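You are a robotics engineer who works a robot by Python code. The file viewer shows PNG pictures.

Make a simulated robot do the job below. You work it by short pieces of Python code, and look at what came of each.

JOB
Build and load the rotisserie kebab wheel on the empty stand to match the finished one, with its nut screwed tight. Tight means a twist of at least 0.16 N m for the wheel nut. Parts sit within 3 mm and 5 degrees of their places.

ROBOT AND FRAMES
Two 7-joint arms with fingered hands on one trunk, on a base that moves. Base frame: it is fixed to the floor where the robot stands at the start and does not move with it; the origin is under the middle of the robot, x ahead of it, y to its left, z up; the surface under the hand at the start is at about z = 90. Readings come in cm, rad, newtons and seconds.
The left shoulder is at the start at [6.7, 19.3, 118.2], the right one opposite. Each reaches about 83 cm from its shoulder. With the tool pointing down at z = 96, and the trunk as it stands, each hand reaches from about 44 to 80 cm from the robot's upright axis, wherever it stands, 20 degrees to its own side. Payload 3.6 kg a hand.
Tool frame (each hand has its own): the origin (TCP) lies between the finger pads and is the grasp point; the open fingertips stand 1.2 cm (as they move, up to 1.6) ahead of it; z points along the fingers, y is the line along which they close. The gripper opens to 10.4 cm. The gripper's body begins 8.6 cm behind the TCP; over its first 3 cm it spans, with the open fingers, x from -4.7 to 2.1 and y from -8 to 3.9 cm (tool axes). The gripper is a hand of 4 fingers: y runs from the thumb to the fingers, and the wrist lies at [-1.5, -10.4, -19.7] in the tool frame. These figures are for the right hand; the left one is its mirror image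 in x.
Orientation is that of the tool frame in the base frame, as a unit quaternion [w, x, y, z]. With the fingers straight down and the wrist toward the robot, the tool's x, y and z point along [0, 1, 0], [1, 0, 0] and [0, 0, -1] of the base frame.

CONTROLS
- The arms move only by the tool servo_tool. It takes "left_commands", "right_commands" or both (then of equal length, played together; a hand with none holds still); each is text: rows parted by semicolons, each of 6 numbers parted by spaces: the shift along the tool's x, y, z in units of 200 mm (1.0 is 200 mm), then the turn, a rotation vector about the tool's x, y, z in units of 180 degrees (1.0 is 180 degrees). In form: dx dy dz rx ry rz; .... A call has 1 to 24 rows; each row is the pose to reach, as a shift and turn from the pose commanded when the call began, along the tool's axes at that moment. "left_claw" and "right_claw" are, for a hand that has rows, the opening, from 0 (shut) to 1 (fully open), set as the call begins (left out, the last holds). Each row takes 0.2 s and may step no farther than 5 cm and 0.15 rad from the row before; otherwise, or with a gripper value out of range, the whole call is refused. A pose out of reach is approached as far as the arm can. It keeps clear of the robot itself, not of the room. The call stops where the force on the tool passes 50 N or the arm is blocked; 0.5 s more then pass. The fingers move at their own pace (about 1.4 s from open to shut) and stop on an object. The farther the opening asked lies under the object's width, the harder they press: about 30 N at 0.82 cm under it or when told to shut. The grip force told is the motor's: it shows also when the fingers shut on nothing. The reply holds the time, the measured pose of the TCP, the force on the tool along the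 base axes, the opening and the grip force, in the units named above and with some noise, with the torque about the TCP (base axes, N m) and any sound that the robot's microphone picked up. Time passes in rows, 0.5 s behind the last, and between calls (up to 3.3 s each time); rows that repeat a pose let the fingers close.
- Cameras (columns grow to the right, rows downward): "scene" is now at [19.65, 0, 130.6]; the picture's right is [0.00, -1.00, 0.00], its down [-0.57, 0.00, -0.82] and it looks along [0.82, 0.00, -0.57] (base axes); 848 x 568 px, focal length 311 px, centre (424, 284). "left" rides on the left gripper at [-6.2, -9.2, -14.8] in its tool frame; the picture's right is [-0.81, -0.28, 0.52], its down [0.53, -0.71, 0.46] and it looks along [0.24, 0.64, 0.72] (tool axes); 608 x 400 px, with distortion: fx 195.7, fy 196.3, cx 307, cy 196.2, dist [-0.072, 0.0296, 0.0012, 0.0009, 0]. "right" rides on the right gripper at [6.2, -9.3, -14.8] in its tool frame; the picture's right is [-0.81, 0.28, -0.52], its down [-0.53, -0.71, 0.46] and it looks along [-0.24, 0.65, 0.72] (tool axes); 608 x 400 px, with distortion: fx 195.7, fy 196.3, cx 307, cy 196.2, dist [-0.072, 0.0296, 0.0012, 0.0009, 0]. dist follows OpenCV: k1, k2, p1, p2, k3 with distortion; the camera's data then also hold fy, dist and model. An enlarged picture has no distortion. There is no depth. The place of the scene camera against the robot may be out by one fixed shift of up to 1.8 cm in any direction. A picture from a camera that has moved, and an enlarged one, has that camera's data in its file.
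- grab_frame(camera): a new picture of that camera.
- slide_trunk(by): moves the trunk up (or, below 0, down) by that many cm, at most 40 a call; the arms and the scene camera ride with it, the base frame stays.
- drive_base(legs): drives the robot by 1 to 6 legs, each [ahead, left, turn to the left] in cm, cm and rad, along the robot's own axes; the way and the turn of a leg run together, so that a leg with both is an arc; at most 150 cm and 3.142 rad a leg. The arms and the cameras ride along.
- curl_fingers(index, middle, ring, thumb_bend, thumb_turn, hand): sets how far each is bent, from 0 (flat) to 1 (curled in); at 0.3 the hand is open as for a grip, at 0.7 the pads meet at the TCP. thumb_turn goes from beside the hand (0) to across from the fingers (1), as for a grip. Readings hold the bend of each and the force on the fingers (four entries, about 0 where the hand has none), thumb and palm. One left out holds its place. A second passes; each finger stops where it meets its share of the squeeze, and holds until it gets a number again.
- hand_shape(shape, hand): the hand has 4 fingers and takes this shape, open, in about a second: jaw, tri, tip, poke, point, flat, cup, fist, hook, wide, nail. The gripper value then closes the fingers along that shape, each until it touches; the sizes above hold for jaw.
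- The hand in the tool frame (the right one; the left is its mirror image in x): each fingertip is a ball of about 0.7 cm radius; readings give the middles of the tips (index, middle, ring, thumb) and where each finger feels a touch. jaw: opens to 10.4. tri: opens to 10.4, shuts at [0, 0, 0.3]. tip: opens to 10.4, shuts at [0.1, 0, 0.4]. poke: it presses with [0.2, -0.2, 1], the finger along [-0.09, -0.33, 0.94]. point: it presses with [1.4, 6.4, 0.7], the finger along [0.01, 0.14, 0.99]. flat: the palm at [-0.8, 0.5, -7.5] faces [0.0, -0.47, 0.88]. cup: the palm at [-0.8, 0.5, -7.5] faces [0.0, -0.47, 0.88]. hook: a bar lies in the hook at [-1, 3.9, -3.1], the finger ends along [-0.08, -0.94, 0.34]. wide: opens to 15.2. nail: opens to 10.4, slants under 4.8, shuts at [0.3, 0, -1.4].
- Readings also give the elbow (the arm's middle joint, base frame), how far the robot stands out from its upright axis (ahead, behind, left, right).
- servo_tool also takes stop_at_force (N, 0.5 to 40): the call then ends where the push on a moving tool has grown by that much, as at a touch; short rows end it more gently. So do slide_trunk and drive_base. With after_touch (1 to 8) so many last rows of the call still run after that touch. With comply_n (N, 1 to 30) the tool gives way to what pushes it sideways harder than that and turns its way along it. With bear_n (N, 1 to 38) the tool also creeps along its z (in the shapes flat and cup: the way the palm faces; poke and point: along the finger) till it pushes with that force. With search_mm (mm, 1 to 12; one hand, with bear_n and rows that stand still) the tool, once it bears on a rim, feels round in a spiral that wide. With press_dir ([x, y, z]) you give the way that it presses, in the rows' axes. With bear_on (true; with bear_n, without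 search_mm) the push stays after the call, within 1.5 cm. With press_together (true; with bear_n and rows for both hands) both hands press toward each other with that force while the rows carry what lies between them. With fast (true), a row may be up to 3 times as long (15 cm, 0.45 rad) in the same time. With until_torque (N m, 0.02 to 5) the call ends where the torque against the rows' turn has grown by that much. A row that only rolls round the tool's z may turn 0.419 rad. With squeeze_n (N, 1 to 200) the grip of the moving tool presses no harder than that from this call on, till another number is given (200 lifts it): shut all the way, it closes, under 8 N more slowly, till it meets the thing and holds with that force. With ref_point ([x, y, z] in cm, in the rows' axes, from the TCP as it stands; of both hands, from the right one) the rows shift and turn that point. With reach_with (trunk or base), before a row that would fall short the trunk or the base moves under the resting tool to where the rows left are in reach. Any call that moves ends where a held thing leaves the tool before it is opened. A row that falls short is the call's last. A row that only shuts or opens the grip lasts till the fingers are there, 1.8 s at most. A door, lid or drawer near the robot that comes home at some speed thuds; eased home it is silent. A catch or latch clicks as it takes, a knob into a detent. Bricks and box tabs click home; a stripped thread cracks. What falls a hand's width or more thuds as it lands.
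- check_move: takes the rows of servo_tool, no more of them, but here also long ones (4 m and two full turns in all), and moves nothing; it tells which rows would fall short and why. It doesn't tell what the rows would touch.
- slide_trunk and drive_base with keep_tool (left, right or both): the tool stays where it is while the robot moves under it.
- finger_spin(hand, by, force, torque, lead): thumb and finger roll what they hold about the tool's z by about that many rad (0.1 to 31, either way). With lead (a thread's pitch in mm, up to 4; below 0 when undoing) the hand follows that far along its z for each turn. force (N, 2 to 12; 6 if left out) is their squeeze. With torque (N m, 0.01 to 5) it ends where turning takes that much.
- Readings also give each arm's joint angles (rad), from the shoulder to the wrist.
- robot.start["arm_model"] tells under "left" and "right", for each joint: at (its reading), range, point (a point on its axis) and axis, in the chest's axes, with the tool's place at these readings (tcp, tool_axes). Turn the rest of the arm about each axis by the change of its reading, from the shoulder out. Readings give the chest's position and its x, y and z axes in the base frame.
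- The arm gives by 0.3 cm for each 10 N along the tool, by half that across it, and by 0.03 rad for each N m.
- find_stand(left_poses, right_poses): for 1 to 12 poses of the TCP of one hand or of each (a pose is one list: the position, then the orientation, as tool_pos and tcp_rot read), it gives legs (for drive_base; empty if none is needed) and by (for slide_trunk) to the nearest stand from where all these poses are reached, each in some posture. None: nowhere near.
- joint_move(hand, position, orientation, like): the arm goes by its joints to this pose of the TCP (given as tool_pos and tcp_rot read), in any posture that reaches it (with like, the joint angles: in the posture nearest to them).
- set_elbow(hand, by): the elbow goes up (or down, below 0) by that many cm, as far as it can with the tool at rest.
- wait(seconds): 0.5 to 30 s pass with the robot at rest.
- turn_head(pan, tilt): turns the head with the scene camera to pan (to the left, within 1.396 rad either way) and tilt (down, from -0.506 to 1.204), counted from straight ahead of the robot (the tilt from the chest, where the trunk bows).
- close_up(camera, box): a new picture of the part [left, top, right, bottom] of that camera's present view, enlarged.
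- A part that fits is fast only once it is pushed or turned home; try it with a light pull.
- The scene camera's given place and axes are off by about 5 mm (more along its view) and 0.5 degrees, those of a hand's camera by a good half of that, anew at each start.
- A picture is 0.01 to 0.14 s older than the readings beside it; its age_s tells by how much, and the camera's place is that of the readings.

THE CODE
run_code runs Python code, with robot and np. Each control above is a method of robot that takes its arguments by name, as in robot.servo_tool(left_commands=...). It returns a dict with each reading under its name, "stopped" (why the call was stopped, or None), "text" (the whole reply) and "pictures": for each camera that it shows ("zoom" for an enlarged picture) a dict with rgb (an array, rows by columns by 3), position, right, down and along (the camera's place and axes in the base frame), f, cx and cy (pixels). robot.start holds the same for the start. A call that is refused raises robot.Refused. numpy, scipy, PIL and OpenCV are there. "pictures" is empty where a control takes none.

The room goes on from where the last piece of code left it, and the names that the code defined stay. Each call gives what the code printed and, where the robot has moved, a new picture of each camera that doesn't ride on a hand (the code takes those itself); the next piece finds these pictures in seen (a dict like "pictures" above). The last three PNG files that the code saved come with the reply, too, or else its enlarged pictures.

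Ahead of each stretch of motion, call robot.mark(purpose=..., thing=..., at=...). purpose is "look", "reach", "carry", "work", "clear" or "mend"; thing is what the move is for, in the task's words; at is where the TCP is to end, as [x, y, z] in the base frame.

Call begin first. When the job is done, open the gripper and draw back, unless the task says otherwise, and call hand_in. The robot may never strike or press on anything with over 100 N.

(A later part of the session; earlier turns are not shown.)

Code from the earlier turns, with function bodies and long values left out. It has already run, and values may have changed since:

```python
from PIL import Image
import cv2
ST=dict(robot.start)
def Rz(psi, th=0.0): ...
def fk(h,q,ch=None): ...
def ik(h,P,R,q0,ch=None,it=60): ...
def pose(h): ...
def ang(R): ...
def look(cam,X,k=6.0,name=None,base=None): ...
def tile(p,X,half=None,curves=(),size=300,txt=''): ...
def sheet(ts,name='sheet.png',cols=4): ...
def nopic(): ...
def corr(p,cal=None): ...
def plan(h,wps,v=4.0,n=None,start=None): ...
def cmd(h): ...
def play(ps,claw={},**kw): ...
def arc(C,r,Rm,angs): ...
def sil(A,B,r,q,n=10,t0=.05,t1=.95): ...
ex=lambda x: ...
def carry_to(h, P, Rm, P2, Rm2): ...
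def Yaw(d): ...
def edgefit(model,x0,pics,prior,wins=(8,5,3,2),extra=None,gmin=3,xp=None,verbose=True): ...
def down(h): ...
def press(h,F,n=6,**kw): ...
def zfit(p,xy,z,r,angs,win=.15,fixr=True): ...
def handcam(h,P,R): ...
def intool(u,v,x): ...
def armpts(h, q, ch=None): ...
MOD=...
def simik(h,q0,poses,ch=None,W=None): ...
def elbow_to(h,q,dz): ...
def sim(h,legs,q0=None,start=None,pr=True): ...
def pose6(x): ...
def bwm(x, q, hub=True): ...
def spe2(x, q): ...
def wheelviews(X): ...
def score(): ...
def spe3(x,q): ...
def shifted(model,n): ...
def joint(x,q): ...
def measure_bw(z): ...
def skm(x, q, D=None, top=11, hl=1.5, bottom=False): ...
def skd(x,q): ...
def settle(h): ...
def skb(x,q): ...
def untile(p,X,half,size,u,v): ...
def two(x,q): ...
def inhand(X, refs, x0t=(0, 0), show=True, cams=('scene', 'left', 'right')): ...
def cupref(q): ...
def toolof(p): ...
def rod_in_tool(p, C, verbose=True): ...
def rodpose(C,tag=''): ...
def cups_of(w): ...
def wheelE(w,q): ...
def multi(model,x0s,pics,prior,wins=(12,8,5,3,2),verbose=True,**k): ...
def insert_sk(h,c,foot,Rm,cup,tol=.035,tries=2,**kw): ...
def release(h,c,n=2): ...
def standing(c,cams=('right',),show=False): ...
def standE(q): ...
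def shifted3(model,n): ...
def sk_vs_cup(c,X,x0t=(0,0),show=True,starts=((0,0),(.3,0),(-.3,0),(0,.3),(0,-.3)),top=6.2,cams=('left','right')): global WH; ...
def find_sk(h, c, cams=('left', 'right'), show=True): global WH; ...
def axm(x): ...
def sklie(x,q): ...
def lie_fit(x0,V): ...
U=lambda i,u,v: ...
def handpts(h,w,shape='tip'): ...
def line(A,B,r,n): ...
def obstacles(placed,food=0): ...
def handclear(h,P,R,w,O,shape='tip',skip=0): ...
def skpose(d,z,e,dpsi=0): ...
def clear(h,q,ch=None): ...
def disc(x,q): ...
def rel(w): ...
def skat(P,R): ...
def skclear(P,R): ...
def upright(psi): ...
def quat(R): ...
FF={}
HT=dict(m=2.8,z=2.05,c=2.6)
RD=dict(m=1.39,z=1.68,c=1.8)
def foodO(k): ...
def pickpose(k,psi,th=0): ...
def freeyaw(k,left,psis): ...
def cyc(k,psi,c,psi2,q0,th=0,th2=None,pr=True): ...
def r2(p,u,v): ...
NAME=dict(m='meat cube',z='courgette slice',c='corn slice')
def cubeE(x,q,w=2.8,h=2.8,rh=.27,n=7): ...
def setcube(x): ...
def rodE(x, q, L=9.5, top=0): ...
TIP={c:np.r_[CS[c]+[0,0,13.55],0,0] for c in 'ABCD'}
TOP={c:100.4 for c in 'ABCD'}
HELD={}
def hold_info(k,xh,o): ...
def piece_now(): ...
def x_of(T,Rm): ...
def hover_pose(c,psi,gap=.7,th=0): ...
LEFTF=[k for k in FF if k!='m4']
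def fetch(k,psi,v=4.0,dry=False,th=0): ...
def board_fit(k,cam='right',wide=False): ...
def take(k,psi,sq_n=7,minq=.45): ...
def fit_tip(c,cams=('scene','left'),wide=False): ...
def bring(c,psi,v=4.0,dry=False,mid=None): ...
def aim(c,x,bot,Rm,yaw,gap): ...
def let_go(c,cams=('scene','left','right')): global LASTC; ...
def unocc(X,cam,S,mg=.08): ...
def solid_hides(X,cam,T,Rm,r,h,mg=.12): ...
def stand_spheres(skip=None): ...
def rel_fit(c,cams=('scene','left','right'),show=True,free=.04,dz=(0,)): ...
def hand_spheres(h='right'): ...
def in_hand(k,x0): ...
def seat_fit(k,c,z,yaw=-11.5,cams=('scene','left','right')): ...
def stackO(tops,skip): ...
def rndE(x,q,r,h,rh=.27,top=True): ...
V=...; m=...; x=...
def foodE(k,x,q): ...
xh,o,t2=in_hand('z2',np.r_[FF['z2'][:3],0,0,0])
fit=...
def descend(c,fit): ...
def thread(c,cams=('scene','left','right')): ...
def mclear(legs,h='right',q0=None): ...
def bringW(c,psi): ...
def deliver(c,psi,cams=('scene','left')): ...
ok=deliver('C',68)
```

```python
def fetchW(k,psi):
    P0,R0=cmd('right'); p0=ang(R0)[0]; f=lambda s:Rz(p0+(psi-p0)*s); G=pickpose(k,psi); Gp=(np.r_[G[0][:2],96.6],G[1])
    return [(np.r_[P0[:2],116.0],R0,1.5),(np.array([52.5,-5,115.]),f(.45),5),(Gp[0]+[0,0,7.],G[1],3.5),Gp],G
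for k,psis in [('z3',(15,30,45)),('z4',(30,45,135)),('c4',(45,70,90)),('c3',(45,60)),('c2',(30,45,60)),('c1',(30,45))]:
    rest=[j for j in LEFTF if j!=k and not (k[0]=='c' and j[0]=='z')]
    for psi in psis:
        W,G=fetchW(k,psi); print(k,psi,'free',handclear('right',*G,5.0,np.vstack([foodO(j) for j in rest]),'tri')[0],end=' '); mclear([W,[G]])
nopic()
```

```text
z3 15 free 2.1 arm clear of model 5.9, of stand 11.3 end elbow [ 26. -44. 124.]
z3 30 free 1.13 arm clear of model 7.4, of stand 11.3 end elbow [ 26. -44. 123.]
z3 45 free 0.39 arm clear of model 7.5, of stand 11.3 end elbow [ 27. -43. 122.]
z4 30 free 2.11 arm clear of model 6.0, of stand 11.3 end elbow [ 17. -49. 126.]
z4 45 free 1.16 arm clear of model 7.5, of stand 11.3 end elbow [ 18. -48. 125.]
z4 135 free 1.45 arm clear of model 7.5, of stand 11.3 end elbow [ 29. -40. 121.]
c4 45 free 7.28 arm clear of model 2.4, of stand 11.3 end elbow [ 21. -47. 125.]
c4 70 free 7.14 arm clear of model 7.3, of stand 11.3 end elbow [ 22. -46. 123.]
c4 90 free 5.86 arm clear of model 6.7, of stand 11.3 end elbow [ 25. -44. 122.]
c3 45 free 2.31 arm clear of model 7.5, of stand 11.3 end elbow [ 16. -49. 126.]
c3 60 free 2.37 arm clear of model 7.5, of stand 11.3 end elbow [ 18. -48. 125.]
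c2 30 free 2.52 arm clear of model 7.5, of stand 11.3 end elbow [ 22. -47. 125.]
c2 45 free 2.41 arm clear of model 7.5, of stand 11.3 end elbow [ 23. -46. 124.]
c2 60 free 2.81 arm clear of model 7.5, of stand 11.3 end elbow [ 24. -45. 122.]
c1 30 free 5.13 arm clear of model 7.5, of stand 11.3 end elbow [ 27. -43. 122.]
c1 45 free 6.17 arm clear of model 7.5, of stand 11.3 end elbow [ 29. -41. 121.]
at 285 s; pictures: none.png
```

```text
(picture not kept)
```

```python
def get(k,psi):
    W,G=fetchW(k,psi)
    if mclear([W,[G]])<3.5: print('CHECK elbow'); return False
    fetch(k,psi)
    if mclear([[G]])<3: print('CHECK elbow'); return False
    ok=take(k,psi); Image.open('sheet.png').save('take.png'); return ok
def seatfile(): pass
ok=get('z3',24) and deliver('D',28,cams=('scene',)); print(ok)
Image.open('take.png').save('take.png'); Image.open('hover.png').save('hover.png'); Image.open('seat.png').save('seat.png')
```

```text
arm clear of model 6.6, of stand 11.3 end elbow [ 26. -44. 124.]
free (np.float64(1.5), [-0.0, -4.1, -1.8], [55.0, -29.9, 93.8], np.float64(1.3))
stand clear 1.52
 -> [ 58.8 -25.7  96.6] [24.  0.  0.] model 2.3 curtain 32.9 err 0.001 margin j4 0.50 el [ 26. -44. 125.] q [ 1.58  1.02 -1.7   1.6   1.27 -0.64  0.29]
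 -> [ 58.8 -25.7  92.7] [24.  0.  0.] model 6.6 curtain 69.4 err 0.000 margin j3 0.84 el [ 26. -44. 124.] q [ 1.51  0.98 -1.72  1.53  1.23 -0.55  0.3 ]
r at [ 58.62 -25.58  96.91] err [-0.138  0.09   0.31 ] rot err [-0.  0. -0.] F [-0.3, 0.2, -0.9] w 4.87 g 0.0 el [ 26. -45. 125.] q [ 1.58  1.03 -1.7   1.61  1.26 -0.65  0.3 ]
["right joints allow a turn about the tool's z of: [2.793, -1.571]"]
arm clear of model 6.6, of stand 32.1 end elbow [ 26. -44. 123.]
z3 board fit [ 59.028 -25.791  93.19    0.   ] moved [ 0.27  -0.121  0.   ] ['47/58']
r at [ 58.76 -25.79  92.76] err [-0.133 -0.06   0.107] rot err [ 0. -0. -0.] F [-0.1, 0.1, -0.8] w 4.87 g 0.0 el [ 26. -44. 124.] q [ 1.5   0.99 -1.7   1.53  1.24 -0.57  0.28]
["right joints allow a turn about the tool's z of: [2.618, 0.0]"]
r at [ 58.73 -25.82  92.75] err [-0.163 -0.09   0.097] rot err [-0.1 -0.1 -0. ] F [-0.2, -0.4, 0.4] w 3.13 g 6.8 el [ 26. -44. 124.] q [ 1.5   0.99 -1.7   1.53  1.24 -0.57  0.29]
["right joints allow a turn about the tool's z of: [2.618, 0.0]"]
tips [[0.88, 2.23, 0.43], [-0.89, 2.16, 0.41], [-2.53, -0.69, -6.03], [0.01, -2.3, 0.34]] ff [3.0, 2.3, 0.0, 0.0, 5.5, 0.0]
in hand [ 0.156  0.008 -0.382] tilt [-0.093  0.091] yaw 0.0 ['34/40']
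D tip [ 42.501   8.043 111.932   0.15   -0.56 ] off [-0.147  0.015] ['39/39'] 1
arm clear of model 6.3, of stand 12.2 end elbow [ 38. -27. 129.]
 -> [ 42.6   7.9 114.2] [28.  0.  0.] model 6.8 curtain 40.2 err 0.001 margin j4 0.39 el [ 37. -27. 134.] q [ 1.94  0.35 -1.55  2.12  1.1  -1.39  1.36]
piece clear 0.83
r at [ 42.43   8.09 114.23] err [-0.138  0.188 -0.019] rot err [-0.2  0.1 -0.1] F [-0.3, 0.7, 0.0] w 3.06 g 7.1 el [ 37. -27. 134.] q [ 1.95  0.34 -1.57  2.12  1.11 -1.38  1.37]
["right joints allow a turn about the tool's z of: [2.094, -3.84]"]
[2.9, 3.0, 0.0, 0.0, 5.8, 0.0]
bottom-tip [0.013 0.163 0.747] piece tilt [ 0.897 -0.121] yaw 3.9 vs pred [ 0.147 -0.075  0.067] tip [ 42.503   8.027 111.932   0.129  -0.472] shifts [-0.   -0.05  0.    0.06 -0.06  0.04  0.    0.02 -0.  ] ['41/43', '57/60', '55/61'] q 0.93
r at [ 42.5    7.72 105.2 ] err [-0.13  -0.039  0.149] rot err [-0.2  0.1 -0.1] F [-0.1, 0.3, -0.7] w 3.08 g 7.1 el [ 38. -27. 129.] q [ 1.79  0.34 -1.73  2.13  0.85 -1.31  1.44]
["right joints allow a turn about the tool's z of: [1.92, -3.84]"]
down 9.030000000000001 of 9.19848518094625 [2.7, 3.2, 0.1, 0.0, 5.9, 0.1]
r at [ 42.5    7.71 105.22] err [-0.13  -0.049  0.169] rot err [-0.2  0.1 -0.1] F [0.1, -0.3, -0.4] w 4.84 g 0.2 el [ 38. -27. 129.] q [ 1.79  0.34 -1.72  2.13  0.85 -1.31  1.44]
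["right joints allow a turn about the tool's z of: [1.92, -3.84]"]
z3 on D [ 42.49   7.9  105.19   0.27  -0.74 -11.5 ] ['9/10', '25/28', '37/48']
True
at 303 s; pictures: scene, take.png, hover.png, seat.png
```

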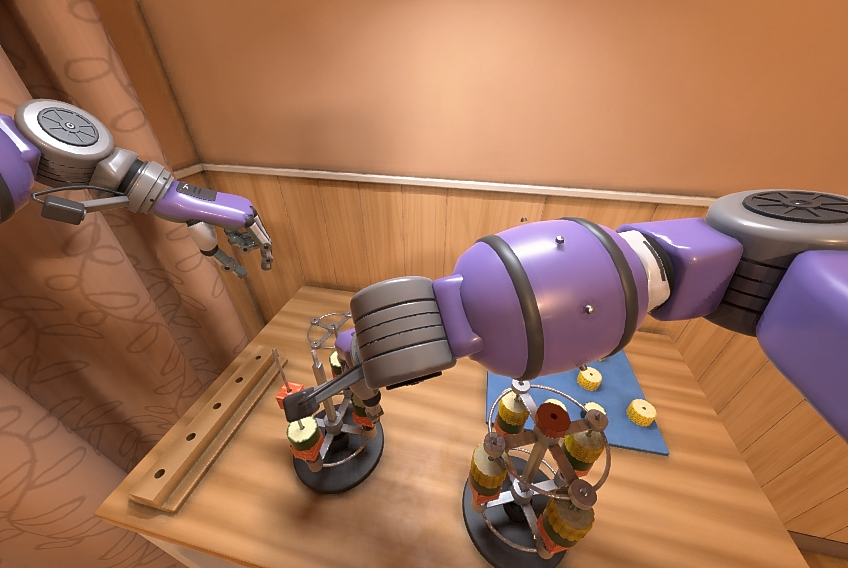

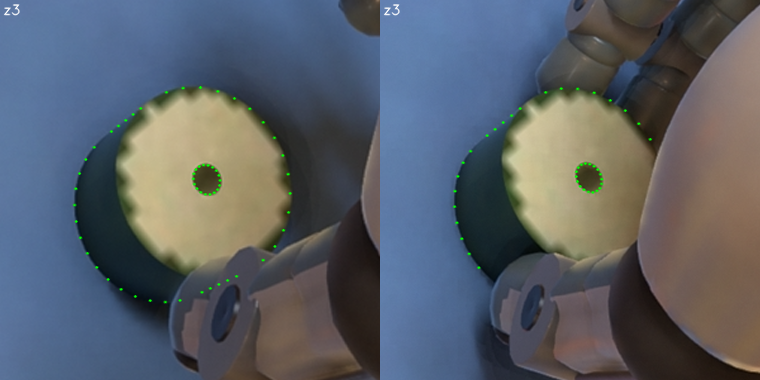

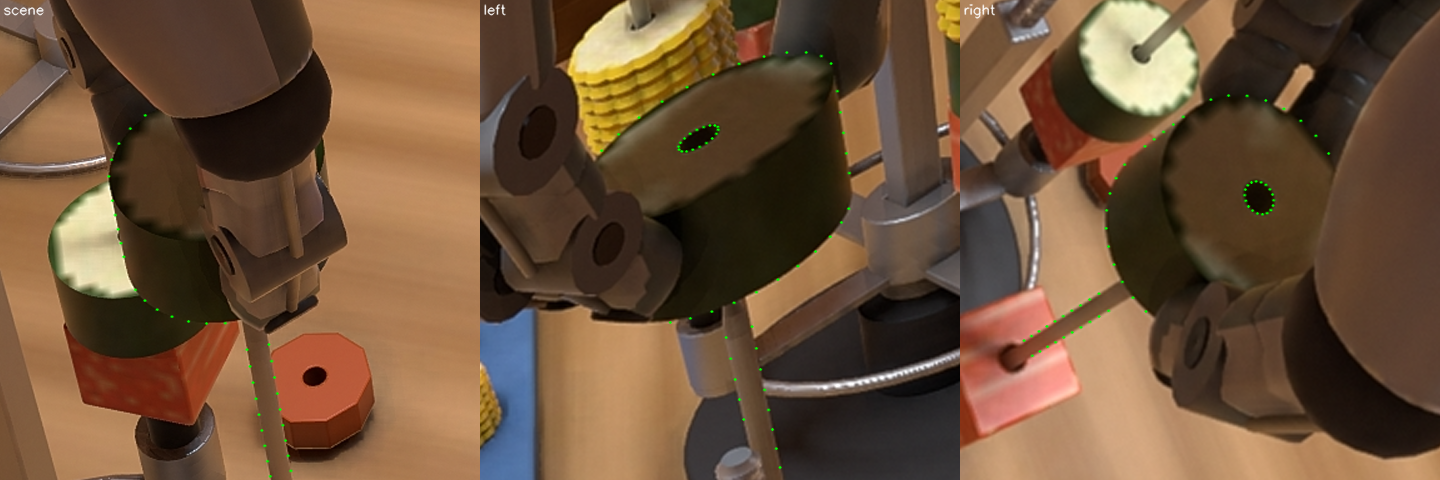

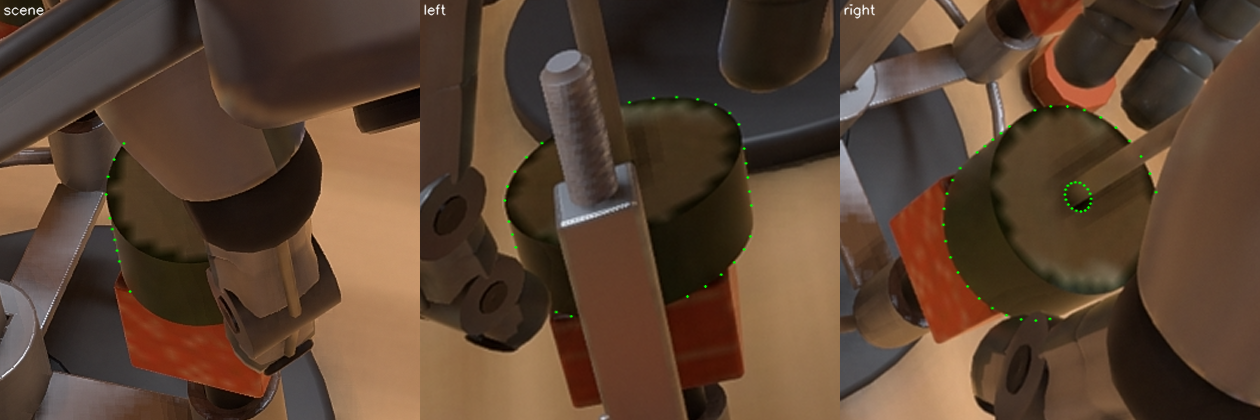

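```python
def shots():
    ims=[np.asarray(Image.open(n).convert('RGB')) for n in('take.png','hover.png','seat.png')]; ims=[cv2.resize(i,(int(i.shape[1]*300/i.shape[0]),300),interpolation=cv2.INTER_AREA) for i in ims]
    Wd=max(ims[0].shape[1]+ims[1].shape[1],ims[2].shape[1]); top=np.hstack(ims[:2]); bot=np.pad(ims[2],((0,0),(0,Wd-ims[2].shape[1]),(0,0)))
    import os
    for n in('take.png','hover.png','seat.png','sheet.png'):
        if os.path.exists(n): os.replace(n,n+'.old')
    Image.fromarray(np.vstack([top,bot])).save('all.png')
ok=get('z4',37) and deliver('B',45); print(ok)
if ok: shots()
```

```text
arm clear of model 7.1, of stand 12.8 end elbow [ 18. -49. 125.]
free (np.float64(1.72), [1.0, 4.1, -1.2], [49.1, -24.0, 93.8], np.float64(1.31))
stand clear 1.69
 -> [ 48.  -29.4  96.6] [37. -0. -0.] model 1.0 curtain 40.4 err 0.001 margin j4 0.37 el [ 16. -49. 127.] q [ 1.56  1.35 -1.74  1.9   1.47 -0.58 -0.11]
 -> [ 48.  -29.4  92.7] [37.  0.  0.] model 7.5 curtain 75.0 err 0.000 margin j4 0.65 el [ 18. -49. 125.] q [ 1.5   1.3  -1.78  1.83  1.43 -0.48 -0.12]
r at [ 47.87 -29.45  96.83] err [-0.13 -0.1   0.23] rot err [-0.1  0.3 -0.4] F [0.9, 0.2, -0.8] w 4.95 g 0.1 el [ 16. -49. 127.] q [ 1.54  1.35 -1.72  1.9   1.46 -0.59 -0.11]
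["right joints allow a turn about the tool's z of: [0.0, -2.967]"]
arm clear of model 7.5, of stand 36.9 end elbow [ 18. -49. 126.]
z4 board fit [ 48.025 -29.326  93.196   0.   ] moved [0.025 0.024 0.   ] ['52/58']
r at [ 47.88 -29.42  92.86] err [-0.132 -0.082  0.2  ] rot err [-0.1  0.3 -0.4] F [-0.5, -0.6, -0.3] w 4.95 g 0.0 el [ 18. -49. 125.] q [ 1.46  1.3  -1.75  1.83  1.43 -0.49 -0.12]
["right joints allow a turn about the tool's z of: [0.0, 0.0]"]
r at [ 47.88 -29.41  92.85] err [-0.132 -0.072  0.19 ] rot err [-0.1  0.3 -0.4] F [0.2, 0.5, -0.2] w 3.25 g 5.5 el [ 18. -49. 125.] q [ 1.46  1.3  -1.75  1.83  1.42 -0.49 -0.11]
["right joints allow a turn about the tool's z of: [0.0, 0.0]"]
tips [[0.86, 2.22, 0.19], [-0.84, 2.2, 0.42], [-2.48, -0.69, -6.0], [0.04, -2.31, 0.3]] ff [1.4, 1.9, 0.0, 0.0, 3.2, 0.1]
in hand [ 0.056 -0.038 -0.454] tilt [0.004 0.075] yaw 0.0 ['36/40']
B tip [ 44.929  19.317 111.985   0.302  -0.056] off [ 0.115 -0.067] ['37/39', '37/39'] 1
arm clear of model 7.5, of stand 7.5 end elbow [ 38. -18. 129.]
 -> [ 45.   19.3 114.2] [45. -0. -0.] model 7.6 curtain 28.0 err 0.001 margin j2 0.46 el [ 38. -18. 134.] q [ 1.91  0.05 -1.56  1.71  1.18 -1.17  0.98]
piece clear 0.86
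r at [ 45.03  19.44 114.13] err [ 0.035  0.136 -0.1  ] rot err [-0.3  0.2 -0.5] F [0.2, -1.0, -0.9] w 3.05 g 6.8 el [ 38. -18. 134.] q [ 1.95  0.05 -1.58  1.71  1.21 -1.16  1.  ]
["right joints allow a turn about the tool's z of: [1.396, -1.92]"]
[2.4, 3.6, 0.0, 0.1, 5.9, 0.1]
bottom-tip [0.174 0.213 0.616] piece tilt [-0.11  -0.513] yaw 7.8 vs pred [0.102 0.044 0.016] tip [ 44.912  19.283 111.984   0.239  -0.094] shifts [-0.   -0.1   0.01 -0.1   0.03 -0.02 -0.    0.02 -0.  ] ['51/51', '55/65', '62/62'] q 0.94
r at [ 44.79  19.03 105.21] err [-0.046 -0.098  0.025] rot err [-0.3  0.2  0.2] F [0.0, 0.0, -0.8] w 2.98 g 7.5 el [ 39. -18. 129.] q [ 1.8   0.05 -1.71  1.73  1.   -1.06  1.08]
["right joints allow a turn about the tool's z of: [1.396, -1.92]"]
down 8.920000000000002 of 9.045571462265386 [2.8, 3.3, 0.1, 0.0, 6.3, 0.0]
r at [ 44.79  19.02 105.23] err [-0.046 -0.108  0.045] rot err [-0.3  0.2  0.2] F [0.6, 0.1, -0.1] w 4.75 g 0.1 el [ 38. -18. 129.] q [ 1.8   0.05 -1.71  1.73  1.   -1.06  1.08]
["right joints allow a turn about the tool's z of: [1.396, -1.92]"]
z4 on B [ 44.9   19.26 105.24  -0.03  -0.16 -11.5 ] ['15/15', '31/40', '39/48']
True
at 320 s; pictures: scene, all.png
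```

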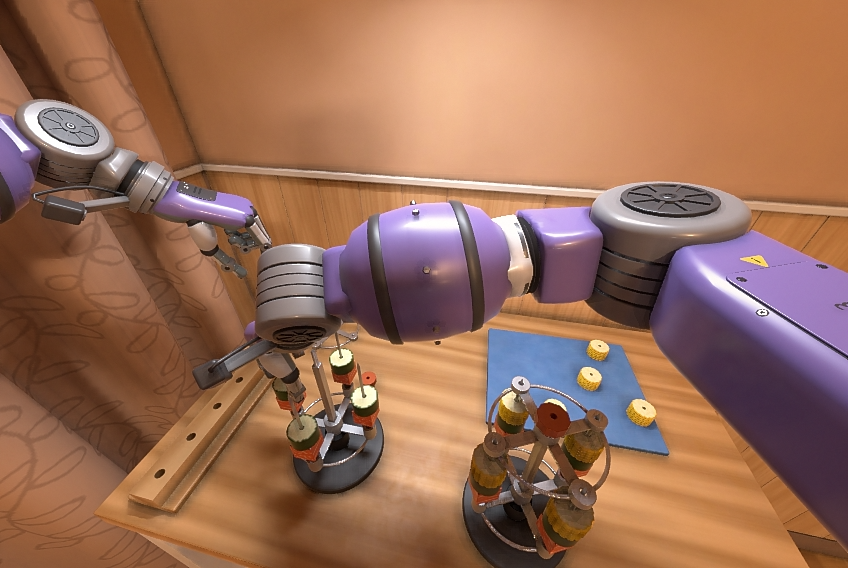

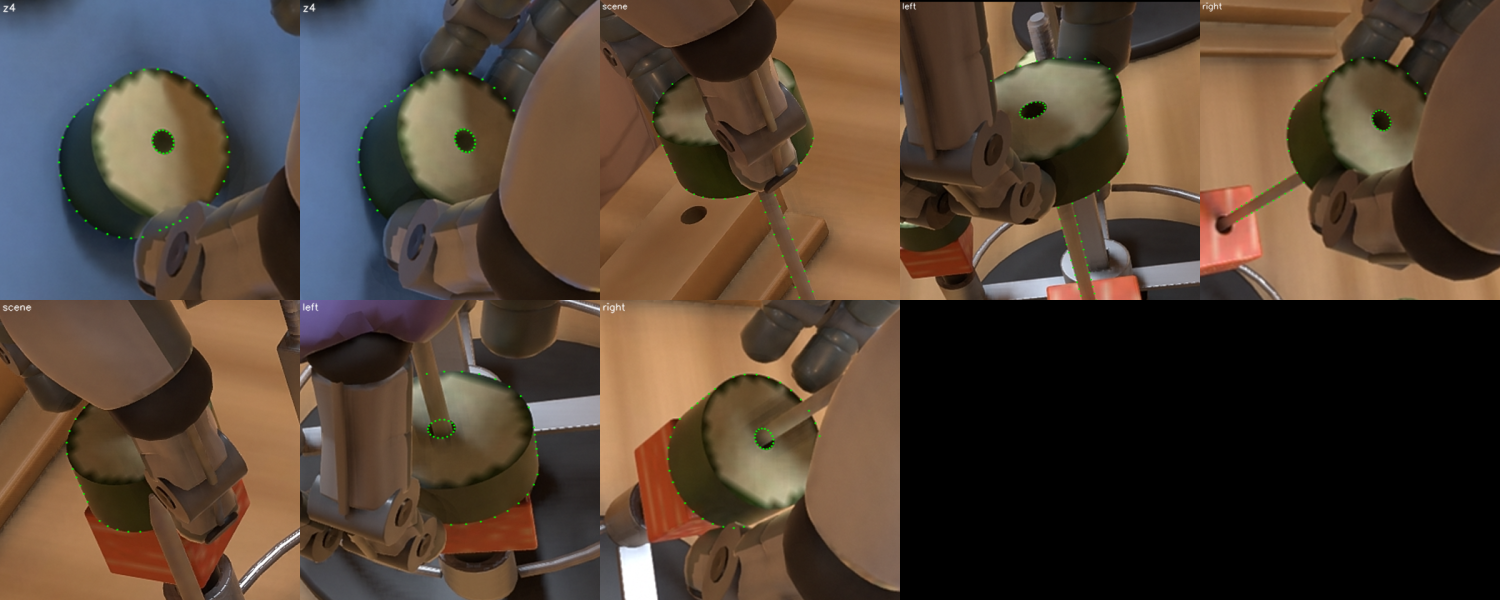

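```python
for c in 'ABCD': TOP[c]=105.22
ok=get('c2',52) and deliver('A',52); print(ok)
if ok: shots()
```

```text
arm clear of model 9.4, of stand 8.5 end elbow [ 23. -46. 123.]
free (np.float64(2.56), [-0.0, -4.2, -1.8], [49.5, -36.5, 93.8], np.float64(1.85))
stand clear 1.7
 -> [ 55.1 -31.7  96.6] [52.  0. -0.] model 1.0 curtain 28.2 err 0.001 margin j2 0.45 el [ 23. -46. 124.] q [ 1.47  1.13 -1.54  1.41  1.97 -0.81 -0.87]
 -> [ 55.1 -31.7  93.2] [52. -0.  0.] model 14.6 curtain 75.1 err 0.000 margin j5 0.86 el [ 23. -46. 123.] q [ 1.4   1.09 -1.54  1.35  2.   -0.75 -0.94]
r at [ 55.14 -31.74  96.77] err [-0.006 -0.08   0.17 ] rot err [ 0.   0.1 -0.3] F [0.2, 0.3, 0.1] w 4.97 g 0.1 el [ 23. -46. 124.] q [ 1.44  1.13 -1.5   1.42  1.95 -0.82 -0.85]
["right joints allow a turn about the tool's z of: [0.349, -1.222]"]
arm clear of model 14.6, of stand 41.4 end elbow [ 23. -46. 123.]
c2 board fit [ 55.226 -31.75   93.833   0.   ] moved [ 0.08 -0.09  0.  ] ['46/73']
r at [ 55.   -31.64  93.37] err [-0.186  0.065  0.171] rot err [ 0.   0.1 -0.3] F [-1.3, -0.2, 0.7] w 4.97 g 0.1 el [ 23. -46. 123.] q [ 1.4   1.09 -1.54  1.35  2.   -0.76 -0.93]
["right joints allow a turn about the tool's z of: [0.349, -1.047]"]
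r at [ 54.99 -31.67  93.41] err [-0.196  0.035  0.211] rot err [ 0.  -0.  -0.3] F [-0.6, -0.1, -0.9] w 3.07 g 6.9 el [ 23. -45. 123.] q [ 1.4   1.09 -1.54  1.36  1.99 -0.76 -0.93]
["right joints allow a turn about the tool's z of: [0.349, -1.047]"]
tips [[0.86, 2.22, 0.39], [-0.92, 2.31, 0.39], [-2.54, -0.76, -5.97], [0.01, -2.34, 0.3]] ff [2.9, 2.9, 0.0, 0.1, 6.4, 0.0]
in hand [-0.108  0.015 -0.421] tilt [-0.115  0.191] yaw 0.0 ['33/48']
A tip [ 49.334  12.497 111.9     0.213  -0.231] off [-0.074 -0.126] ['29/31', '31/31'] 1
arm clear of model 8.6, of stand 8.4 end elbow [ 38. -25. 129.]
 -> [ 49.2  12.6 114.8] [52. -0. -0.] model 10.9 curtain 33.4 err 0.001 margin j4 0.66 el [ 38. -25. 134.] q [ 1.93  0.28 -1.58  1.73  1.35 -1.04  0.65]
piece clear 0.78
r at [ 49.15  12.58 114.66] err [-0.09   0.028 -0.119] rot err [-0.1  0.  -0.3] F [0.1, -0.6, -0.2] w 3.04 g 6.8 el [ 38. -24. 134.] q [ 1.94  0.27 -1.58  1.73  1.35 -1.04  0.66]
["right joints allow a turn about the tool's z of: [2.094, -1.745]"]
[2.9, 3.0, 0.0, 0.0, 6.0, 0.0]
bottom-tip [-0.073  0.154  0.689] piece tilt [0.963 2.088] yaw -0.0 vs pred [0.115 0.075 0.106] tip [ 49.338  12.489 111.9     0.15   -0.232] shifts [-0.01 -0.01  0.01  0.04 -0.04 -0.01  0.01  0.01  0.  ] ['59/73', '63/73', '50/62'] q 0.83
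r at [ 49.35  12.48 107.63] err [0.008 0.064 0.1  ] rot err [ 0.  -0.  -0.3] F [0.3, 0.1, -1.3] w 3.03 g 7.5 el [ 38. -25. 130.] q [ 1.82  0.27 -1.67  1.74  1.18 -0.95  0.71]
["right joints allow a turn about the tool's z of: [2.269, -1.745]"]
down 7.030000000000001 of 7.249224873460098 [3.9, 3.3, 0.1, 0.0, 6.6, 0.0]
r at [ 49.36  12.48 107.64] err [0.018 0.064 0.11 ] rot err [ 0.  -0.  -0.3] F [0.2, 0.0, -0.2] w 4.82 g 0.1 el [ 38. -25. 130.] q [ 1.82  0.27 -1.67  1.74  1.18 -0.95  0.71]
["right joints allow a turn about the tool's z of: [2.269, -1.745]"]
c2 on A [ 49.43  12.44 107.85   0.84   1.45 -11.5 ] ['39/53', '47/59', '34/54']
True
at 336 s; pictures: scene, all.png
```

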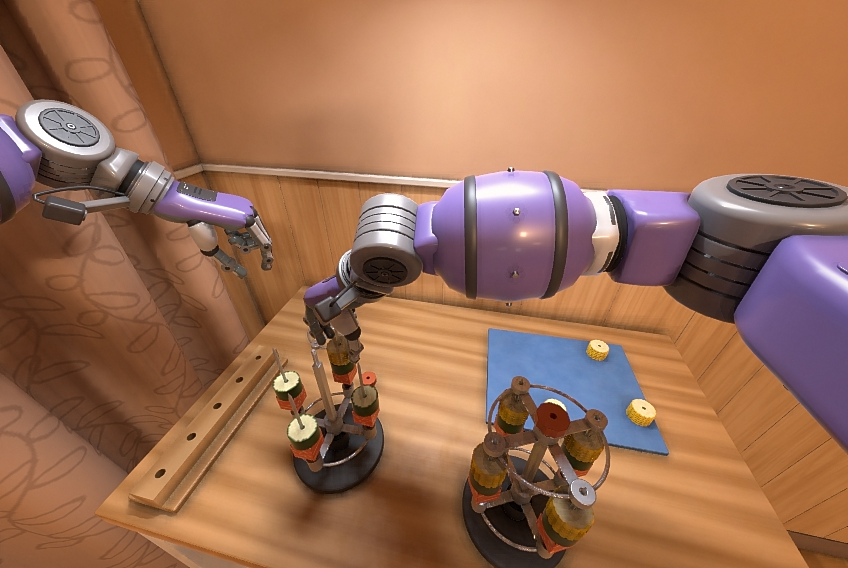

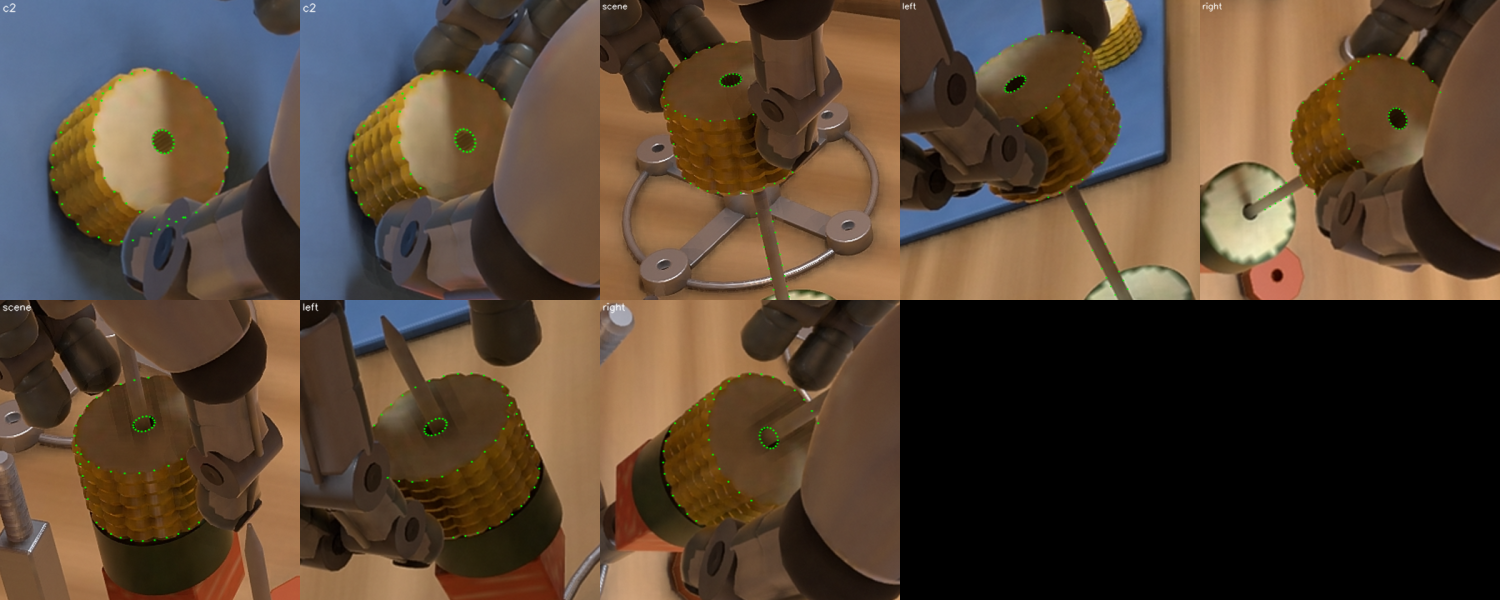

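```python
ok=get('c4',72) and deliver('C',70); print(ok)
if ok: shots()
```

```text
arm clear of model 7.2, of stand 11.0 end elbow [ 23. -46. 123.]
free (np.float64(8.42), [-0.0, -4.2, -1.8], [47.9, -35.8, 93.8], np.float64(1.85))
stand clear 1.69
 -> [ 48.2 -22.4  96.6] [72. -0. -0.] model 5.8 curtain 33.5 err 0.001 margin j4 0.65 el [ 22. -46. 124.] q [ 1.46  1.14 -1.57  1.73  1.9  -0.83 -0.9 ]
 -> [ 48.2 -22.4  93.2] [72.  0.  0.] model 7.2 curtain 67.1 err 0.000 margin j4 0.81 el [ 23. -46. 123.] q [ 1.4   1.11 -1.58  1.67  1.9  -0.77 -0.96]
r at [ 48.16 -22.56  96.65] err [ 0.003 -0.114  0.05 ] rot err [ 0.   0.2 -0.3] F [0.3, 0.0, -0.6] w 4.91 g 0.2 el [ 22. -47. 124.] q [ 1.45  1.14 -1.55  1.73  1.89 -0.84 -0.89]
["right joints allow a turn about the tool's z of: [3.142, -2.618]"]
arm clear of model 7.2, of stand 33.1 end elbow [ 23. -46. 123.]
c4 board fit [ 47.989 -22.596  93.837   0.   ] moved [-0.168 -0.15   0.   ] ['48/73']
r at [ 48.05 -22.55  93.34] err [-0.023 -0.029  0.136] rot err [ 0.1  0.3 -0.3] F [0.1, 0.4, -0.2] w 4.91 g 0.1 el [ 22. -46. 123.] q [ 1.38  1.11 -1.56  1.68  1.89 -0.79 -0.95]
["right joints allow a turn about the tool's z of: [0.349, -2.443]"]
r at [ 48.04 -22.56  93.35] err [-0.033 -0.039  0.146] rot err [ 0.   0.2 -0.3] F [-0.1, 0.3, 0.4] w 3.28 g 6.9 el [ 22. -46. 123.] q [ 1.38  1.12 -1.56  1.68  1.89 -0.78 -0.95]
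["right joints allow a turn about the tool's z of: [0.349, -2.443]"]
tips [[0.78, 2.16, 0.39], [-0.95, 2.36, 0.35], [-2.45, -0.71, -5.95], [0.08, -2.33, 0.36]] ff [3.1, 3.5, 0.1, 0.0, 6.2, 0.0]
in hand [-0.071  0.057 -0.469] tilt [-0.119  0.103] yaw 0.0 ['34/51']
C tip [ 38.294  15.006 111.799  -0.556   0.807] off [0.241 0.217] ['29/31', '23/31'] 49
arm clear of model 7.2, of stand 10.7 end elbow [ 38. -24. 129.]
 -> [ 38.2  15.  114.6] [70. -0.  0.] model 7.2 curtain 33.0 err 0.001 margin j4 0.53 el [ 38. -24. 135.] q [ 1.95  0.25 -1.57  1.98  1.38 -1.    0.62]
piece clear 0.69
r at [ 38.13  14.89 114.54] err [-0.078 -0.086 -0.089] rot err [-0.1  0.1  0.2] F [0.3, -0.8, -0.3] w 3.24 g 7.1 el [ 38. -24. 135.] q [ 1.98  0.25 -1.58  1.98  1.4  -0.98  0.62]
["right joints allow a turn about the tool's z of: [2.269, -2.443]"]
[2.6, 3.3, 0.0, 0.1, 5.9, 0.0]
bottom-tip [-0.01   0.122  0.692] piece tilt [ 1.956 -2.167] yaw -1.5 vs pred [-0.028  0.109  0.079] tip [ 38.297  14.996 111.799  -0.561   0.711] shifts [-0.02 -0.03  0.03  0.12 -0.02 -0.04 -0.    0.02 -0.01] ['42/70', '25/27', '46/62'] q 0.71
CHECK
False
at 346 s; pictures: scene, take.png, sheet.png, hover.png
```

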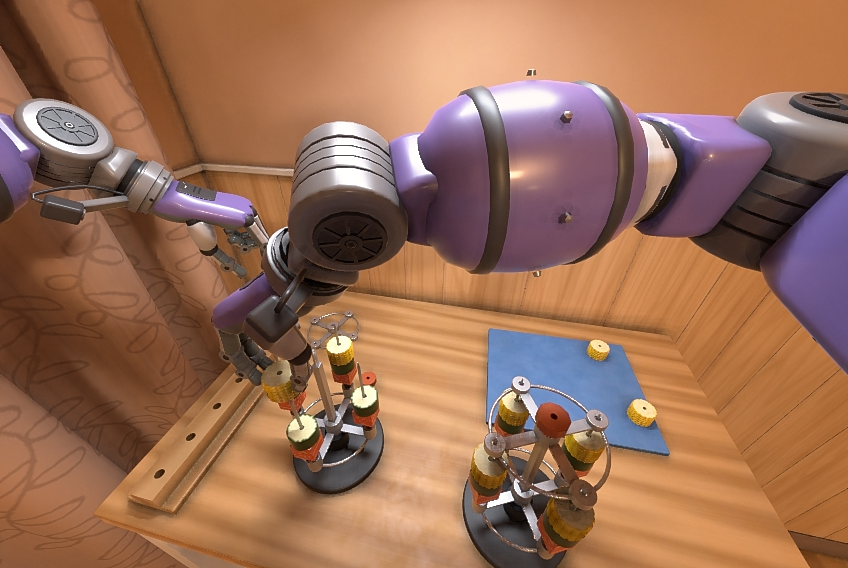

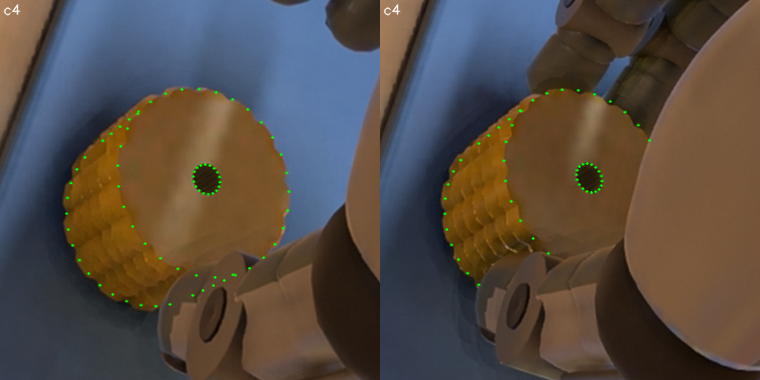

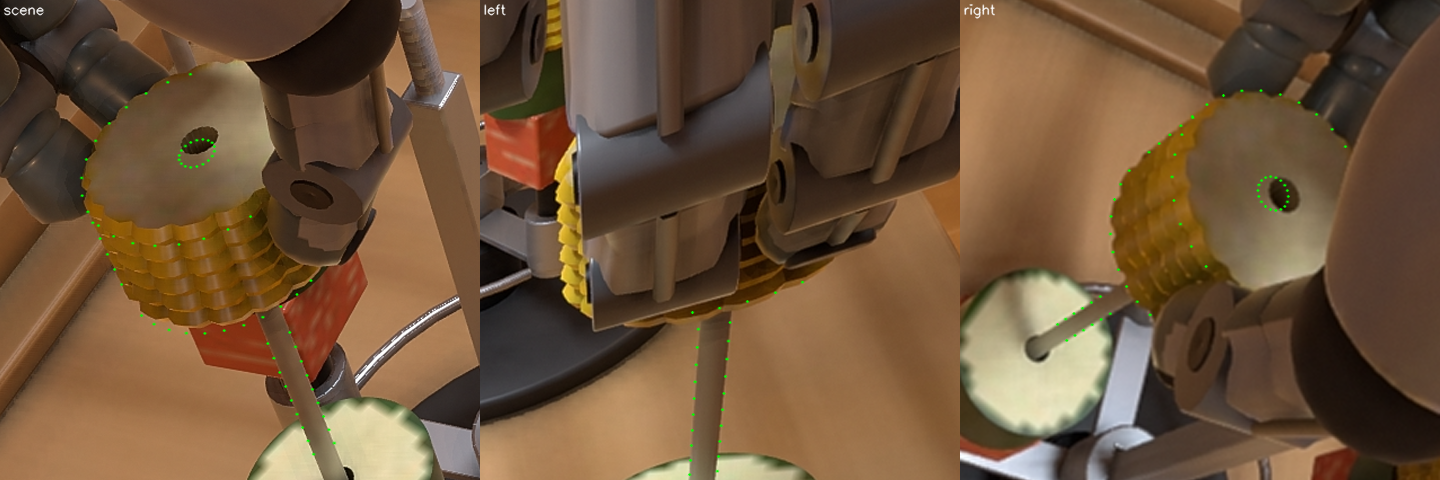

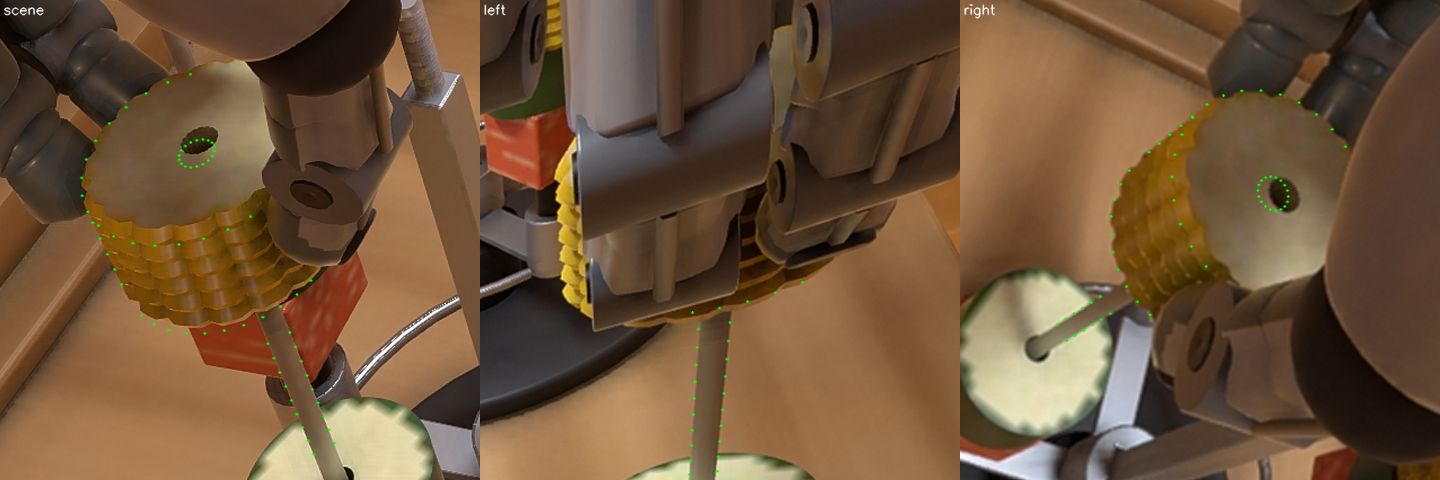

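```python
def foodE(k,x,q):
    if k[0]=='m': return cubeE(x,q,2.73,2.73,rh=.3)
    if k[0]=='z': return rndE(x,q,RD['z'],HT['z'],.277,False)
    return rndE(x,q,1.78,2.52,.277,False)
def rel_fit(c,cams=('scene','left','right'),show=True,free=.04,dz=(0,)):
    k=HELD['k']; h=HT[k[0]]; T,Rm=piece_now(); xp=x_of(T,Rm); setcube(xp); xt=TIP[c].copy(); L=min(8,xt[2]-TOP[c]-1.0)
    X=(T+xt[:3]-[0,0,L*.5])/2; V=[look(cm,X,{'scene':5.5,'left':3.6,'right':2.8}[cm]) for cm in cams]
    S=np.vstack([hand_spheres(),stand_spheres(c)]); MK={}
    for p in V:
        q=corr(p); A=foodE(k,xp,q)[:,:3]; B=rodE(xt,q,L)[:,:3]
        MK[p['cam']]=np.r_[unocc(A,q['position'],S),unocc(B,q['position'],S)&~solid_hides(B,q['position'],T,Rm,1.95 if k[0]=='m' else RD[k[0]],h)]
        if MK[p['cam']].sum()<3: MK[p['cam']][:3]=True
    m=shifted3(lambda x,q:np.vstack([foodE(k,x[:6],q),rodE(x[6:11],q,L)])[MK[q['cam']]],11)
    pr=[.2,.2,.15,.8,.8,2 if k[0]=='m' else .01,free,free,.03,free*5,free*5]+[.06]*3+[.12]*3+[.06]*3
    offs=((0,0),(.15,0),(-.15,0),(0,.15),(0,-.15))
    st=[np.r_[xp+[-a,-b,.08,0,0,0],xt,0,0,0,a,b,0,0,0,0] for a,b in offs]+[np.r_[xp+[a,b,.08,0,0,0],xt,np.zeros(9)] for a,b in offs[1:]]
    x=multi(m,st,V,pr,wins=(10,6,3,2),verbose=False)
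    Rm=pose6(x[:6]); bot=x[:3]-Rm[:,2]*h; rel_fit.q=score()/sum(v.sum() for v in MK.values())
    print('bottom-tip',bot-x[6:9],'piece tilt',x[3:5],'yaw',x[5].round(1),'vs pred',x[:3]-T,'tip',x[6:11],'shifts',x[11:].round(2),edgefit.inl,'q %.2f'%rel_fit.q)
    if show: sheet([tile(p,x[6:9]+[0,0,.8],4.2,[m(x,corr(p))[:,:3]],480,p['cam']) for p in V])
    return x,bot,Rm
fit=rel_fit('C')
```

```text
bottom-tip [ 0.005 -0.024  0.776] piece tilt [-0.938  1.215] yaw -1.5 vs pred [0.14  0.098 0.165] tip [ 38.298  15.001 111.799  -0.548   0.707] shifts [-0.01 -0.   -0.01  0.08 -0.06  0.01 -0.    0.01  0.02] ['51/61', '25/29', '38/53'] q 0.80
at 346 s; pictures: sheet.png
```

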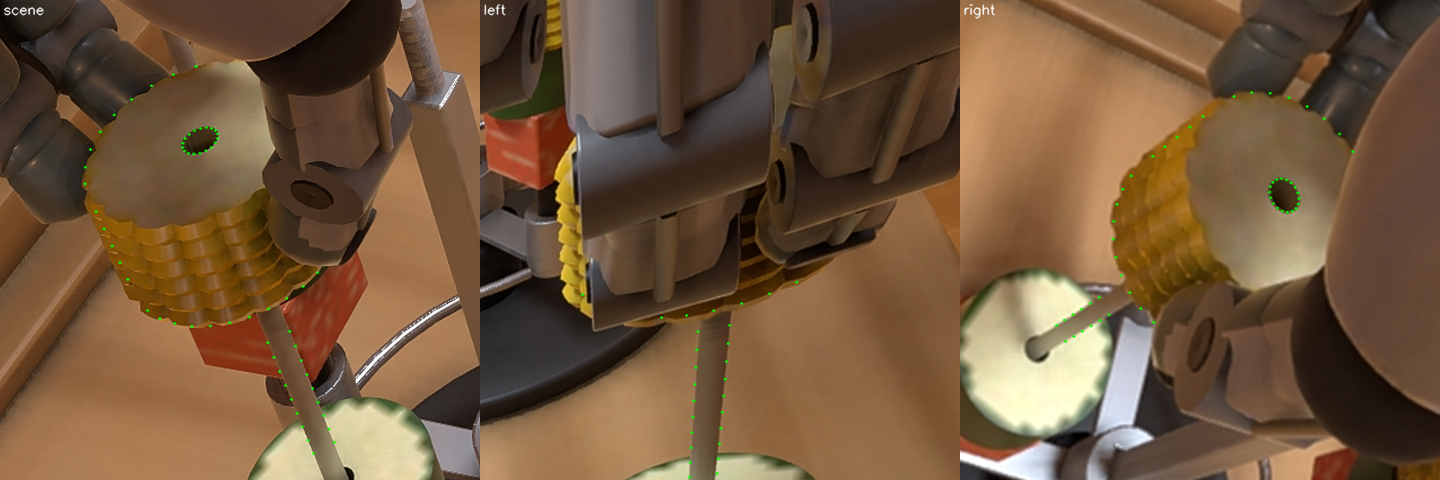

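```python
ok=descend('C',fit)
if ok:
    xs=let_go('C')
    ok=abs(xs[2]-TOP['C'])<.3 and get('c1',33) and deliver('D',28,cams=('scene',)); print(ok)
    if ok: shots()
```

```text
r at [ 37.93  14.9  107.53] err [-0.183 -0.032  0.136] rot err [-0.1  0.2  0.2] F [0.7, 0.2, -1.4] w 3.08 g 6.7 el [ 38. -24. 131.] q [ 1.84  0.25 -1.7   2.    1.18 -0.91  0.69]
["right joints allow a turn about the tool's z of: [2.443, -2.618]"]
down 7.010000000000005 of 7.23492108569899 [2.5, 3.7, 0.0, 0.0, 5.6, 0.0]
r at [ 37.94  14.9  107.55] err [-0.173 -0.032  0.156] rot err [0.  0.1 0.2] F [-0.7, -0.3, 0.2] w 4.89 g 0.2 el [ 38. -24. 131.] q [ 1.84  0.25 -1.7   2.    1.19 -0.91  0.69]
["right joints allow a turn about the tool's z of: [2.443, -2.618]"]
c4 on C [ 38.12  14.96 107.84   0.42   1.74 -11.5 ] ['10/42', '3/5', '29/42']
arm clear of model 9.9, of stand 13.2 end elbow [ 27. -42. 122.]
free (np.float64(8.07), [-0.0, -4.2, -1.8], [49.9, -37.6, 93.8], np.float64(1.92))
stand clear 1.57
 -> [ 62.4 -36.6  96.6] [33. -0. -0.] model 3.8 curtain 33.0 err 0.001 margin j4 0.51 el [ 26. -43. 124.] q [ 1.5   0.97 -1.56  1.07  1.95 -0.76 -0.7 ]
 -> [ 62.4 -36.6  93.3] [33. -0. -0.] model 17.9 curtain 75.5 err 0.000 margin j5 0.87 el [ 27. -42. 122.] q [ 1.43  0.93 -1.54  0.99  1.99 -0.72 -0.77]
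r at [ 62.18 -36.62  96.88] err [-0.176 -0.033  0.28 ] rot err [0.  0.3 0. ] F [-1.3, 0.1, -1.1] w 4.97 g 0.1 el [ 26. -44. 124.] q [ 1.51  0.98 -1.54  1.08  1.93 -0.77 -0.68]
["right joints allow a turn about the tool's z of: [0.175, -0.524]"]
arm clear of model 17.9, of stand 41.6 end elbow [ 27. -43. 122.]
c1 board fit [ 62.318 -36.814  93.903   0.   ] moved [-0.037 -0.227  0.   ] ['39/58']
r at [ 62.14 -36.91  93.33] err [-0.197 -0.209  0.058] rot err [0.1 0.1 0. ] F [0.3, 0.5, -0.2] w 4.97 g 0.0 el [ 27. -43. 122.] q [ 1.43  0.94 -1.51  1.01  1.96 -0.74 -0.76]
["right joints allow a turn about the tool's z of: [0.175, -0.349]"]
r at [ 62.13 -36.9   93.31] err [-0.207 -0.199  0.038] rot err [0.1 0.1 0. ] F [0.7, 0.5, -0.6] w 3.29 g 7.0 el [ 27. -43. 122.] q [ 1.43  0.94 -1.51  1.01  1.96 -0.74 -0.76]
["right joints allow a turn about the tool's z of: [0.175, -0.349]"]
tips [[0.74, 2.33, 0.39], [-0.95, 2.39, 0.49], [-2.56, -0.7, -6.01], [-0.02, -2.29, 0.19]] ff [3.0, 2.8, 0.1, 0.1, 5.7, 0.1]
in hand [-0.091  0.089 -0.333] tilt [0.08  0.199] yaw 0.0 ['29/41']
D tip [ 42.517   8.04  111.92    0.124  -0.503] off [-0.13   0.012] ['31/31'] 1
arm clear of model 7.5, of stand 12.7 end elbow [ 38. -26. 131.]
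 -> [ 42.4   8.1 114.9] [28. -0. -0.] model 9.6 curtain 40.1 err 0.001 margin j4 0.39 el [ 37. -27. 136.] q [ 2.01  0.34 -1.59  2.12  1.15 -1.35  1.38]
piece clear 0.82
r at [ 42.37   8.28 114.91] err [-0.026  0.201  0.023] rot err [-0.2  0.3 -0. ] F [0.4, 0.6, -0.1] w 3.36 g 7.1 el [ 37. -27. 136.] q [ 2.02  0.33 -1.61  2.12  1.15 -1.34  1.38]
["right joints allow a turn about the tool's z of: [2.094, -3.84]"]
[2.8, 2.9, 0.0, 0.0, 6.1, 0.1]
bottom-tip [0.003 0.177 0.745] piece tilt [0.061 0.756] yaw -5.0 vs pred [ 0.05  -0.056  0.022] tip [ 42.506   8.012 111.92    0.084  -0.455] shifts [ 0.01 -0.01  0.01 -0.14 -0.14 -0.06  0.    0.02 -0.  ] ['39/42', '49/61', '47/54'] q 0.86
r at [ 42.49   7.88 107.68] err [ 0.038 -0.033  0.118] rot err [-0.2  0.3 -0. ] F [0.9, 0.3, -0.4] w 3.18 g 7.8 el [ 38. -27. 132.] q [ 1.89  0.33 -1.73  2.14  0.94 -1.29  1.46]
["right joints allow a turn about the tool's z of: [1.92, -3.84]"]
down 7.22999999999999 of 7.324855963390651 [3.0, 3.1, 0.1, 0.0, 5.9, 0.1]
r at [ 42.48   7.88 107.69] err [ 0.028 -0.033  0.128] rot err [-0.2  0.3 -0. ] F [0.3, -0.6, -0.7] w 4.81 g 0.1 el [ 38. -27. 132.] q [ 1.89  0.33 -1.73  2.14  0.94 -1.29  1.46]
["right joints allow a turn about the tool's z of: [1.92, -3.84]"]
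c1 on D [ 42.62   8.01 107.82   0.41   0.1  -11.5 ] ['6/8', '28/33', '22/44']
True
at 368 s; pictures: scene, all.png
```

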